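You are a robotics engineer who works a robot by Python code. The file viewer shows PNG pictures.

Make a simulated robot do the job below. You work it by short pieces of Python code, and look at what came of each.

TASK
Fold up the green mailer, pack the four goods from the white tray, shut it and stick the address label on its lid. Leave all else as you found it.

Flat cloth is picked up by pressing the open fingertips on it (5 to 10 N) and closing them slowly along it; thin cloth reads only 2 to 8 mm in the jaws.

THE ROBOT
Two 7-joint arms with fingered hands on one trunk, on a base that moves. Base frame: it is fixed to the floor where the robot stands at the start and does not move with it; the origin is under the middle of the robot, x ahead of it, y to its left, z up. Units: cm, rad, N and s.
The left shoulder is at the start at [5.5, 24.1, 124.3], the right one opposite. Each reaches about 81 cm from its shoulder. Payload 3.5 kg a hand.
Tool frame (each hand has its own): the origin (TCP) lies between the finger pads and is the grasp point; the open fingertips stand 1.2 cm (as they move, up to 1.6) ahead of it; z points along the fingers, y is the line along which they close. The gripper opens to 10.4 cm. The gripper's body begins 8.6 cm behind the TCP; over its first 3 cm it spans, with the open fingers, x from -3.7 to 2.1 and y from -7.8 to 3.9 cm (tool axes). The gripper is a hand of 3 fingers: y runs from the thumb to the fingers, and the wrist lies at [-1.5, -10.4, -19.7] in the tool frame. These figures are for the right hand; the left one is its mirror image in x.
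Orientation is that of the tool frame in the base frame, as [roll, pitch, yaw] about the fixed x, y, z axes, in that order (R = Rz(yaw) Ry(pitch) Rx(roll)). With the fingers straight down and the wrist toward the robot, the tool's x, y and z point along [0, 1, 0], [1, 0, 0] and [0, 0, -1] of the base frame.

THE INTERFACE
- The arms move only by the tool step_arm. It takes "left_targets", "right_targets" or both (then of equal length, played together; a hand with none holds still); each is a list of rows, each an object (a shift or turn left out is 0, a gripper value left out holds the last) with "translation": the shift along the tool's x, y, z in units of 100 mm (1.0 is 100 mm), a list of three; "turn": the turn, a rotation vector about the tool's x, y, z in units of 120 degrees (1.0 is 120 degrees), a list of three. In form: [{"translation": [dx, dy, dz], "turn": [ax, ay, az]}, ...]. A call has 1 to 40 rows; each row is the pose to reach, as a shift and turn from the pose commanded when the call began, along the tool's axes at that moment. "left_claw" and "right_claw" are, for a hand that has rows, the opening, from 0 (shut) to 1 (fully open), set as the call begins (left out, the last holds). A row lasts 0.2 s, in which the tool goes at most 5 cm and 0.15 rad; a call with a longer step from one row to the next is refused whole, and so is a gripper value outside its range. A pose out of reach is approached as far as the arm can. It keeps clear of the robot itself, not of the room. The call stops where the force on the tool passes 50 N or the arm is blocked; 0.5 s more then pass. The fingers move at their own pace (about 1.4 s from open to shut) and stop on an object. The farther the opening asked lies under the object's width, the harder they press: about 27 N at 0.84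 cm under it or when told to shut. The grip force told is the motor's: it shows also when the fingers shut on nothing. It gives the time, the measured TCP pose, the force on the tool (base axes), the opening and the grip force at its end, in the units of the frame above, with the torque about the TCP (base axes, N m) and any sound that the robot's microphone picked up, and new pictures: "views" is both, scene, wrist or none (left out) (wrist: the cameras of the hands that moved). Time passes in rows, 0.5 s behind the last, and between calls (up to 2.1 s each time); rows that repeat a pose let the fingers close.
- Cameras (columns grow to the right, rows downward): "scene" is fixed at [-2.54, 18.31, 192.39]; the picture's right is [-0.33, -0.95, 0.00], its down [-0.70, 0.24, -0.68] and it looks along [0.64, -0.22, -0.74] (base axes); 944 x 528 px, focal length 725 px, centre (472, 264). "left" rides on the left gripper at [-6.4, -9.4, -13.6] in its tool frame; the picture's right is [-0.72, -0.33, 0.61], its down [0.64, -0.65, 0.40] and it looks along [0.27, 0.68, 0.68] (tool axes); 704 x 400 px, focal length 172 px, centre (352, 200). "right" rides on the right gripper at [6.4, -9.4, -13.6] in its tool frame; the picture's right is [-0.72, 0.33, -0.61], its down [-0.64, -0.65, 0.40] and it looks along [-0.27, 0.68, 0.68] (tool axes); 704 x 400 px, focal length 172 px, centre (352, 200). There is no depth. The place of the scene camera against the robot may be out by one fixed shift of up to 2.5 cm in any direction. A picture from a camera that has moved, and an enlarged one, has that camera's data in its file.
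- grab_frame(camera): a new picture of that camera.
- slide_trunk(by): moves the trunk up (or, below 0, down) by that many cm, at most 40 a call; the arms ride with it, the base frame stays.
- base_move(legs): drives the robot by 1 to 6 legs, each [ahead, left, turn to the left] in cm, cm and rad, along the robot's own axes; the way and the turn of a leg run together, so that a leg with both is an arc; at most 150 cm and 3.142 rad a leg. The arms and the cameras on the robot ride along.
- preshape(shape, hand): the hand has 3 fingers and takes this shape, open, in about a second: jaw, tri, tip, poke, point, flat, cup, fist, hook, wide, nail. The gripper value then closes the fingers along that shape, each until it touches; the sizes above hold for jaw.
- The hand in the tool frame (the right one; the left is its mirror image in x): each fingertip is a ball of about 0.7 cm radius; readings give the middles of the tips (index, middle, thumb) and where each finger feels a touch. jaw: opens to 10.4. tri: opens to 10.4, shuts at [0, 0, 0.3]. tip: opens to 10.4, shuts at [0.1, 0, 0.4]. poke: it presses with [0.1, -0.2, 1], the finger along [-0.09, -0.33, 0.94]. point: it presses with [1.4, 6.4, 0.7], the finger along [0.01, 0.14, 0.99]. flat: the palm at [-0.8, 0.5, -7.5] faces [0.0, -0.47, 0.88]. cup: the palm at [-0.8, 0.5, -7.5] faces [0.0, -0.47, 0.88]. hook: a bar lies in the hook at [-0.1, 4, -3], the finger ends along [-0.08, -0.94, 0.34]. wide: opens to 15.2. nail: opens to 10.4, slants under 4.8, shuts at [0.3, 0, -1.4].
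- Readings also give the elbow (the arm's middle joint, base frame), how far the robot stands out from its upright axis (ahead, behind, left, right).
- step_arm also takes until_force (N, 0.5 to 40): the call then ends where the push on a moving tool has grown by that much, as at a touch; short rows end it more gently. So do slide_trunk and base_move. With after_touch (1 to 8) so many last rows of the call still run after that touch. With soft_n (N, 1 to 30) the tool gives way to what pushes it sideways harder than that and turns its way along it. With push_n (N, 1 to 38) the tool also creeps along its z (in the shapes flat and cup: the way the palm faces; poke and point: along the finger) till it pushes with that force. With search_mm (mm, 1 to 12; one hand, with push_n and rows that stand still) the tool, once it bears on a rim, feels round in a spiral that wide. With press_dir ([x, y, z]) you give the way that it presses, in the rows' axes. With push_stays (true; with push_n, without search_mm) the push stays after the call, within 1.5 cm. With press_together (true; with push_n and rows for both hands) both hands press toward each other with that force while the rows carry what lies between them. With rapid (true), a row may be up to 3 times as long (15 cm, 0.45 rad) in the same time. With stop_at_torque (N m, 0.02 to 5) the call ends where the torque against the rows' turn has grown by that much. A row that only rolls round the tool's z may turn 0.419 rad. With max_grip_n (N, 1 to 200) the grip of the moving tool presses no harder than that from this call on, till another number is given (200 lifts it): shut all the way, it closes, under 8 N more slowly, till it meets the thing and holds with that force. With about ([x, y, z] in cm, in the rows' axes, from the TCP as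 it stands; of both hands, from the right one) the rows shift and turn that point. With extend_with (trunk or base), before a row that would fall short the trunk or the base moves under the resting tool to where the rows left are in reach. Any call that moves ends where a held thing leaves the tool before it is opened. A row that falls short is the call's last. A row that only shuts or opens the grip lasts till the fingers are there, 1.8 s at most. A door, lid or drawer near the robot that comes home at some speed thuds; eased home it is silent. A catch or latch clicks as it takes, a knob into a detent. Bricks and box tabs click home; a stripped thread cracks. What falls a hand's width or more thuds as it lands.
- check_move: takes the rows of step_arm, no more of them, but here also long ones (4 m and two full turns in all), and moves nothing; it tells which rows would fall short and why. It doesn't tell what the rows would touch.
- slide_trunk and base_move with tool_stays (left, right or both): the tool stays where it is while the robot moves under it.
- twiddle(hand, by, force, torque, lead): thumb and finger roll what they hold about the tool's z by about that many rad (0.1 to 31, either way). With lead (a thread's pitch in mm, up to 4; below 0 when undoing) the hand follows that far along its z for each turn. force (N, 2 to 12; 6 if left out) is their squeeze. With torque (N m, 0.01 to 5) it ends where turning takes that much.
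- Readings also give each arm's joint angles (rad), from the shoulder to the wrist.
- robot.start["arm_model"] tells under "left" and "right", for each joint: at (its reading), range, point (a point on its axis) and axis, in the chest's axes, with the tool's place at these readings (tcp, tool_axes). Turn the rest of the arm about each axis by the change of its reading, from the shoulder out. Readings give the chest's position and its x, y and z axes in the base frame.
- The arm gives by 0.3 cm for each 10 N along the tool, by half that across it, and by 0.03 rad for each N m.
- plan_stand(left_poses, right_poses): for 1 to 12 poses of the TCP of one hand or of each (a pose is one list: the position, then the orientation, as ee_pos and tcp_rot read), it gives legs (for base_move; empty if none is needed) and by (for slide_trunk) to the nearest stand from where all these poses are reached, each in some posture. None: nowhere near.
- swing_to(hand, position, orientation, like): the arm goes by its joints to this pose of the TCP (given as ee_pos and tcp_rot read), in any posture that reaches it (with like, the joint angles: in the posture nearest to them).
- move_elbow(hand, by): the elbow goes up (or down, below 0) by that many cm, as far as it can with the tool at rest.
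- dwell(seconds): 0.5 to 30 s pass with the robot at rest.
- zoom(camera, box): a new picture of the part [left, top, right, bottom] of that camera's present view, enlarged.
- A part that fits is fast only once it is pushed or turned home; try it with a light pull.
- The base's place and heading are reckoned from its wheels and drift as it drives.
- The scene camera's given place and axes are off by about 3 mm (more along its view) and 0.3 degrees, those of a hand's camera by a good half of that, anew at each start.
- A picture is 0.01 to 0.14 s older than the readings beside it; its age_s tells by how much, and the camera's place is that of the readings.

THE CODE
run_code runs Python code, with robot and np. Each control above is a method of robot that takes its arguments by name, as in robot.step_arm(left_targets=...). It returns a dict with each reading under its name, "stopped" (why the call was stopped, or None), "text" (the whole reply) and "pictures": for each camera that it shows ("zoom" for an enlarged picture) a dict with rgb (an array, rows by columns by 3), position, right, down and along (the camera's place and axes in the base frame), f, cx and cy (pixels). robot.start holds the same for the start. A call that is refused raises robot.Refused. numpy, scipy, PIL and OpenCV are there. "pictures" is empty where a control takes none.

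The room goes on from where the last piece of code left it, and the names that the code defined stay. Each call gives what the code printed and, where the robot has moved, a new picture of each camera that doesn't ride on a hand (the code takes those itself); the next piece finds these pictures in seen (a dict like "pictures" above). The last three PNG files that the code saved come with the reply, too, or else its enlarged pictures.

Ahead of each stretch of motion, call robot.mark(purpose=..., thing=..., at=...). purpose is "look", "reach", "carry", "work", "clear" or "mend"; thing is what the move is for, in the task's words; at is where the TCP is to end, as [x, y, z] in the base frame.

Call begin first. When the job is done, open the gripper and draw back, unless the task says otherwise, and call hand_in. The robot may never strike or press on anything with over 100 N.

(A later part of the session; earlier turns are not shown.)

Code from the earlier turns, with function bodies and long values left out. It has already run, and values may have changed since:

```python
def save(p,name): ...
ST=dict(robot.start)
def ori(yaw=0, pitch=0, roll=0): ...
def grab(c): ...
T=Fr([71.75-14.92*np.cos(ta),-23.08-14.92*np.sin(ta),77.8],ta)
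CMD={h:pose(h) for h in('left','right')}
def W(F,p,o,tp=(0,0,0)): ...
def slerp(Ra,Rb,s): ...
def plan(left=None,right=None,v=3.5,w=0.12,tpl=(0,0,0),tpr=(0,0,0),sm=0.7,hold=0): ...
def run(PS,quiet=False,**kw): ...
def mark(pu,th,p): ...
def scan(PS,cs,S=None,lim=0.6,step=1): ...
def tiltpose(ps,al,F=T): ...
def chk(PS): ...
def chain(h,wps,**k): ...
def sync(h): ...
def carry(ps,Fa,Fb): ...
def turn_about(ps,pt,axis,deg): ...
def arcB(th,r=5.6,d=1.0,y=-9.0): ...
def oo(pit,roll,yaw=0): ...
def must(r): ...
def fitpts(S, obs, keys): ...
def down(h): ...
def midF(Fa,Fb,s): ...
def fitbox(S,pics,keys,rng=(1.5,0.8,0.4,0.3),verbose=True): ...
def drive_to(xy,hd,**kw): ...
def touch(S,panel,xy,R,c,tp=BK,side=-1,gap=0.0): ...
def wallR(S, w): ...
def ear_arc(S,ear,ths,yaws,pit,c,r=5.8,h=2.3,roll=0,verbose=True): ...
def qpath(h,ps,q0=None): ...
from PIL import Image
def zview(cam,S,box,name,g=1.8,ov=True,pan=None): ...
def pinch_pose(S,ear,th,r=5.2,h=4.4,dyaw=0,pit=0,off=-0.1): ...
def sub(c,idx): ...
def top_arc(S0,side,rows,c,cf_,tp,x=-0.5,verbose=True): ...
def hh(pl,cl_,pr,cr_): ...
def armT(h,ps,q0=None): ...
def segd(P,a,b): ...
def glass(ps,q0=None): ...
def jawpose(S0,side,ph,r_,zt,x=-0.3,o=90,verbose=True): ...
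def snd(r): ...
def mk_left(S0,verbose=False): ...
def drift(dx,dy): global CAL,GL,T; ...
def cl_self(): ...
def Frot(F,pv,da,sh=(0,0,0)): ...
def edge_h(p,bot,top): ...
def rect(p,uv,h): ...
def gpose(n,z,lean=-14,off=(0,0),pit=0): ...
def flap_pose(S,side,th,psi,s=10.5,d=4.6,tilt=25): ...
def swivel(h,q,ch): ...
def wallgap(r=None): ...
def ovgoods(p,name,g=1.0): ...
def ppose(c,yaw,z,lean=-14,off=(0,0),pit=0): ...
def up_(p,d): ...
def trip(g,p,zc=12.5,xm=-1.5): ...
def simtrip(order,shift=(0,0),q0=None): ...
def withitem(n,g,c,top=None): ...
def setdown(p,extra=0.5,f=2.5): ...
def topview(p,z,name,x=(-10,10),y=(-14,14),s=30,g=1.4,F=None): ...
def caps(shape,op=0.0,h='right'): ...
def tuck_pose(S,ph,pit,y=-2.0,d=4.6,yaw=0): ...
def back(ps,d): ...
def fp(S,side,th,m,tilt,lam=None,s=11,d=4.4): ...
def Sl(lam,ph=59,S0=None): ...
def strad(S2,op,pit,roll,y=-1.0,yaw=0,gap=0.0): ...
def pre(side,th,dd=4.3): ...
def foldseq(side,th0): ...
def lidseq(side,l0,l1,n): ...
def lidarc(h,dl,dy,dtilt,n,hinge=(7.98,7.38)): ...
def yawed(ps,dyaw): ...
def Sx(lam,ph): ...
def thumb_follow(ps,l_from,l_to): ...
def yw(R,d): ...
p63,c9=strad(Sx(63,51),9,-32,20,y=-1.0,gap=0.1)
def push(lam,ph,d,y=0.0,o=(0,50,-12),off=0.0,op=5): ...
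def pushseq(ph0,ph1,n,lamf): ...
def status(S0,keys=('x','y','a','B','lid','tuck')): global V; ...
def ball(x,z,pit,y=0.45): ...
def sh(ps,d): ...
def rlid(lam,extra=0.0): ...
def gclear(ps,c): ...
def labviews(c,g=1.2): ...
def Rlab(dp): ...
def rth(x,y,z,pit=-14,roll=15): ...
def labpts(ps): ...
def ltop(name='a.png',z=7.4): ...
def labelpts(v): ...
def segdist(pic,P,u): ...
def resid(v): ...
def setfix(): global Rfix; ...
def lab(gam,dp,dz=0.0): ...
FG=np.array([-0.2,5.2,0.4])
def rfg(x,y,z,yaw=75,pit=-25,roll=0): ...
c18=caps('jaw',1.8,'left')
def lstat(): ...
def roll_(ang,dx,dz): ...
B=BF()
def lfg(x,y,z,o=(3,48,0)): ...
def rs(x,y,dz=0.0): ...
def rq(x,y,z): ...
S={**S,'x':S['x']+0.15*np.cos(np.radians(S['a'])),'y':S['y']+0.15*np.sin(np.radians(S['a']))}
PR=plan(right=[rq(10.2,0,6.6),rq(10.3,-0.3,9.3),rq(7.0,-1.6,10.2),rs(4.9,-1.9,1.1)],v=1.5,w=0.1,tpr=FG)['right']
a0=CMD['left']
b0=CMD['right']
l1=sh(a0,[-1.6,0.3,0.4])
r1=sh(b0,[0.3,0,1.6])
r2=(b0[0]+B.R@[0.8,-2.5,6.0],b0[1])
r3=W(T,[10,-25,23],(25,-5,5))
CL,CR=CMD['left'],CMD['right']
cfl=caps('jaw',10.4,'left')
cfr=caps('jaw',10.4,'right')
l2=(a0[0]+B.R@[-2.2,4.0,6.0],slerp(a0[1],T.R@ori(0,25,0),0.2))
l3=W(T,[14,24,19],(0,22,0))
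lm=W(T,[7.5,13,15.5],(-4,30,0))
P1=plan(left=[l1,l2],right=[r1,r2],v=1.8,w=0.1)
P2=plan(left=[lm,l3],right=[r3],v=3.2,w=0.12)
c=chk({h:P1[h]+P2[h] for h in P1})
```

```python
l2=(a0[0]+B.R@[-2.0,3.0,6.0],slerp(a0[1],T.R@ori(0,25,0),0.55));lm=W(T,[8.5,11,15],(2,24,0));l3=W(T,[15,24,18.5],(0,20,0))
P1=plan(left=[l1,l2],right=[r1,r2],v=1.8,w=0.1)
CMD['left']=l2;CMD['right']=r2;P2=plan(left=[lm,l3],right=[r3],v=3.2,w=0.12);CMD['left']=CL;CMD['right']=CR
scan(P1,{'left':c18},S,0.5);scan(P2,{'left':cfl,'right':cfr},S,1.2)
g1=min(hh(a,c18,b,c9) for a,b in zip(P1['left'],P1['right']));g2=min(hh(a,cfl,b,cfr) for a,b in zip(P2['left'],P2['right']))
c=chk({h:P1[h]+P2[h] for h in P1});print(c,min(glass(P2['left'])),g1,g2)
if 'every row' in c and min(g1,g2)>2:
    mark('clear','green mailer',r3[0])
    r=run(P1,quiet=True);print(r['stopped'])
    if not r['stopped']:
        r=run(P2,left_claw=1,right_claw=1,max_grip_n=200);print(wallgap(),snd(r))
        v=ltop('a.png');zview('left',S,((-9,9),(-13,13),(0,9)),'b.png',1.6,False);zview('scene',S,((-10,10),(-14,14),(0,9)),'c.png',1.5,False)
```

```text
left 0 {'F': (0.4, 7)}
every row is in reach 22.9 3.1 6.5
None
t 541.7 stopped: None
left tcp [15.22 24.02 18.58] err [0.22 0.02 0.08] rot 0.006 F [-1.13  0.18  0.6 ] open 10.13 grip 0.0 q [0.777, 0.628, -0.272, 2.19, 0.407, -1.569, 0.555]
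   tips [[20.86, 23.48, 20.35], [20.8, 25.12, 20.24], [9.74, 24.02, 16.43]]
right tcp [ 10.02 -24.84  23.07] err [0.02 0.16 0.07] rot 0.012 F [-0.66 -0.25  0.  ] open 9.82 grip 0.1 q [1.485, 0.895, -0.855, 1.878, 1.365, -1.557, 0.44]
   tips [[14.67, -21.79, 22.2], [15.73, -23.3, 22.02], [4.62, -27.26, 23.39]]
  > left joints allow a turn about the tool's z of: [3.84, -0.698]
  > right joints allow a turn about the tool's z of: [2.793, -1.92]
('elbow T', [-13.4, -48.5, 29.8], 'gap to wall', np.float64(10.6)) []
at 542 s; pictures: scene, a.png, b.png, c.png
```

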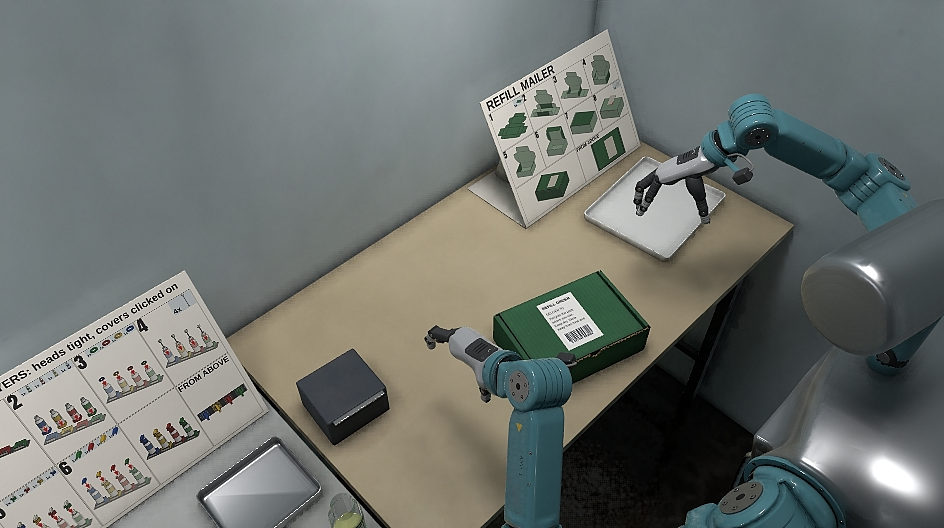

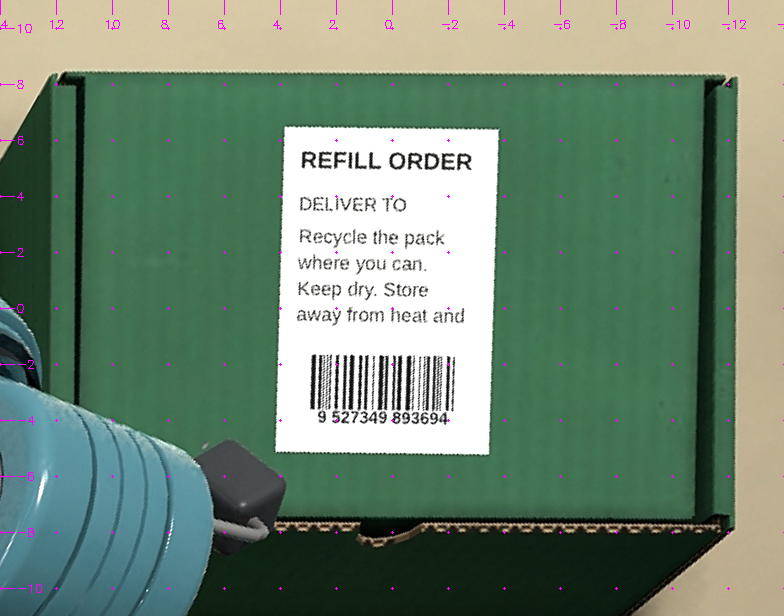

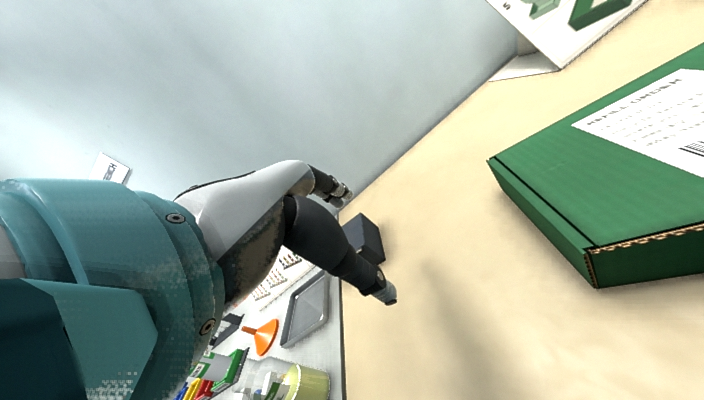

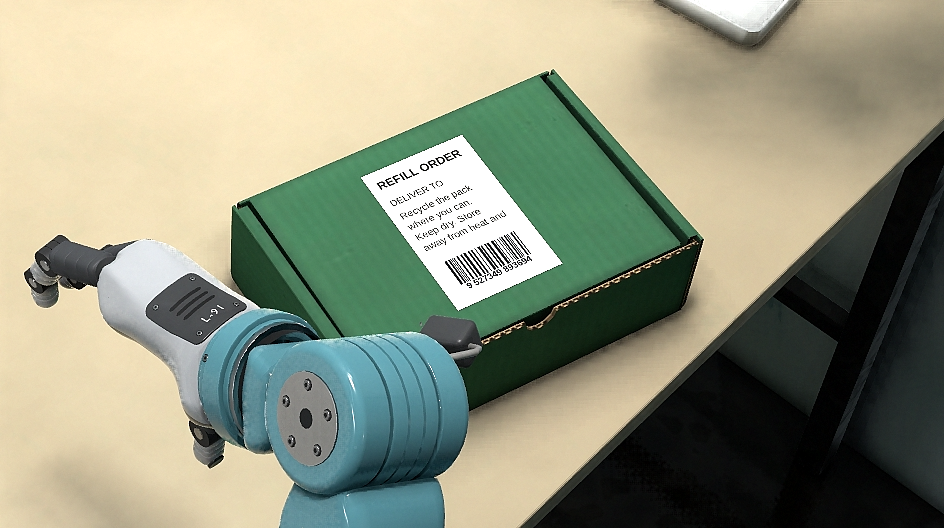

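```python
im0=np.array(Image.open('a.png')).astype(float)
r=robot.dwell(seconds=10);ST.update(r);print(snd(r),r['left_opening'],r['right_opening'])
v=ltop('a.png');im1=np.array(Image.open('a.png')).astype(float);print('changed px',(np.abs(im1-im0).max(2)>60).mean())
s0=robot.start['pictures']['scene']['rgb'];s1=grab('scene')['rgb'];save(np.vstack([s0,s1]),'b.png')
zview('right',S,((-9,9),(-13,13),(0,9)),'c.png',1.5,False)
```

```text
[] 10.13 9.82
changed px 0.0004389742910151073
at 552 s; pictures: scene, a.png, b.png, c.png
```

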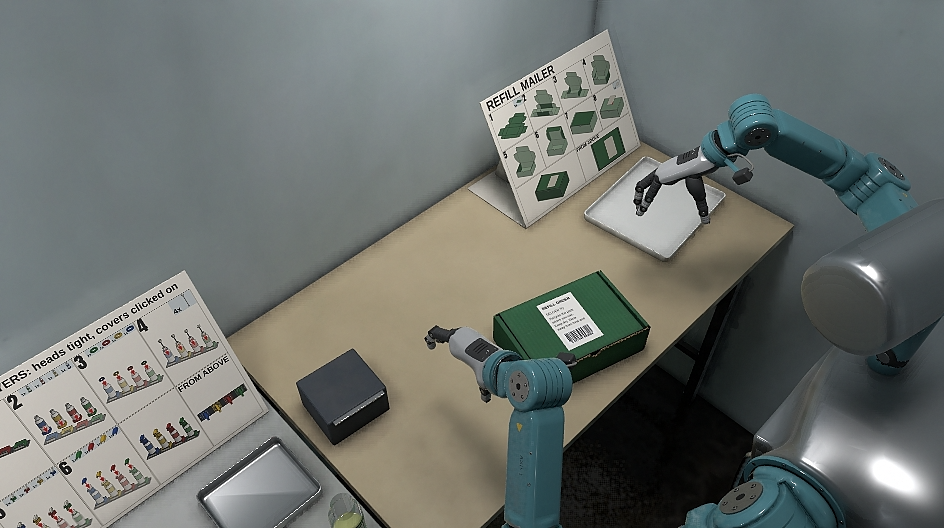

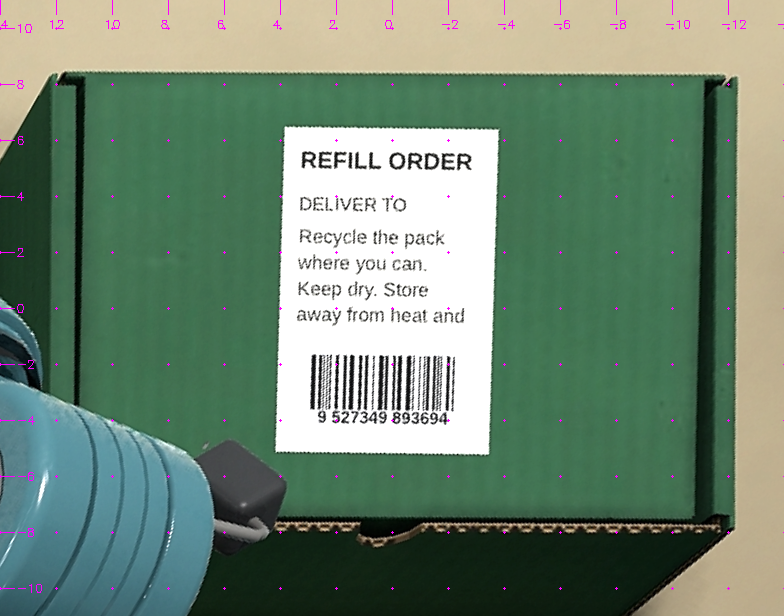

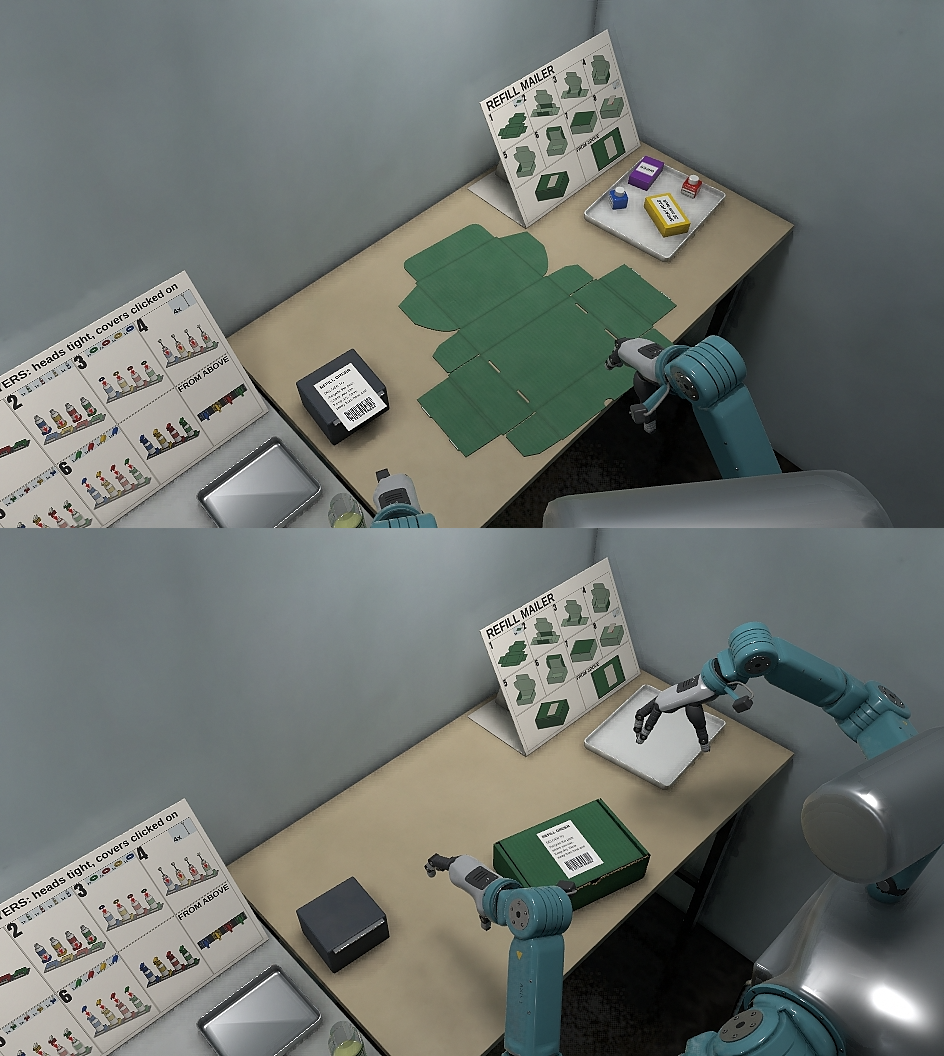

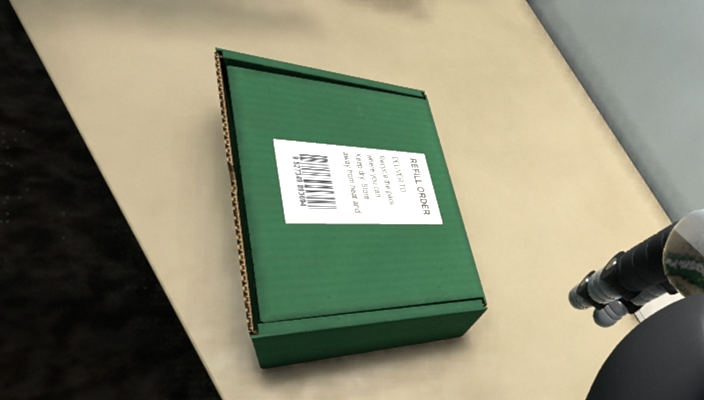

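Request:
hand_in()

```text
Handed in.
```

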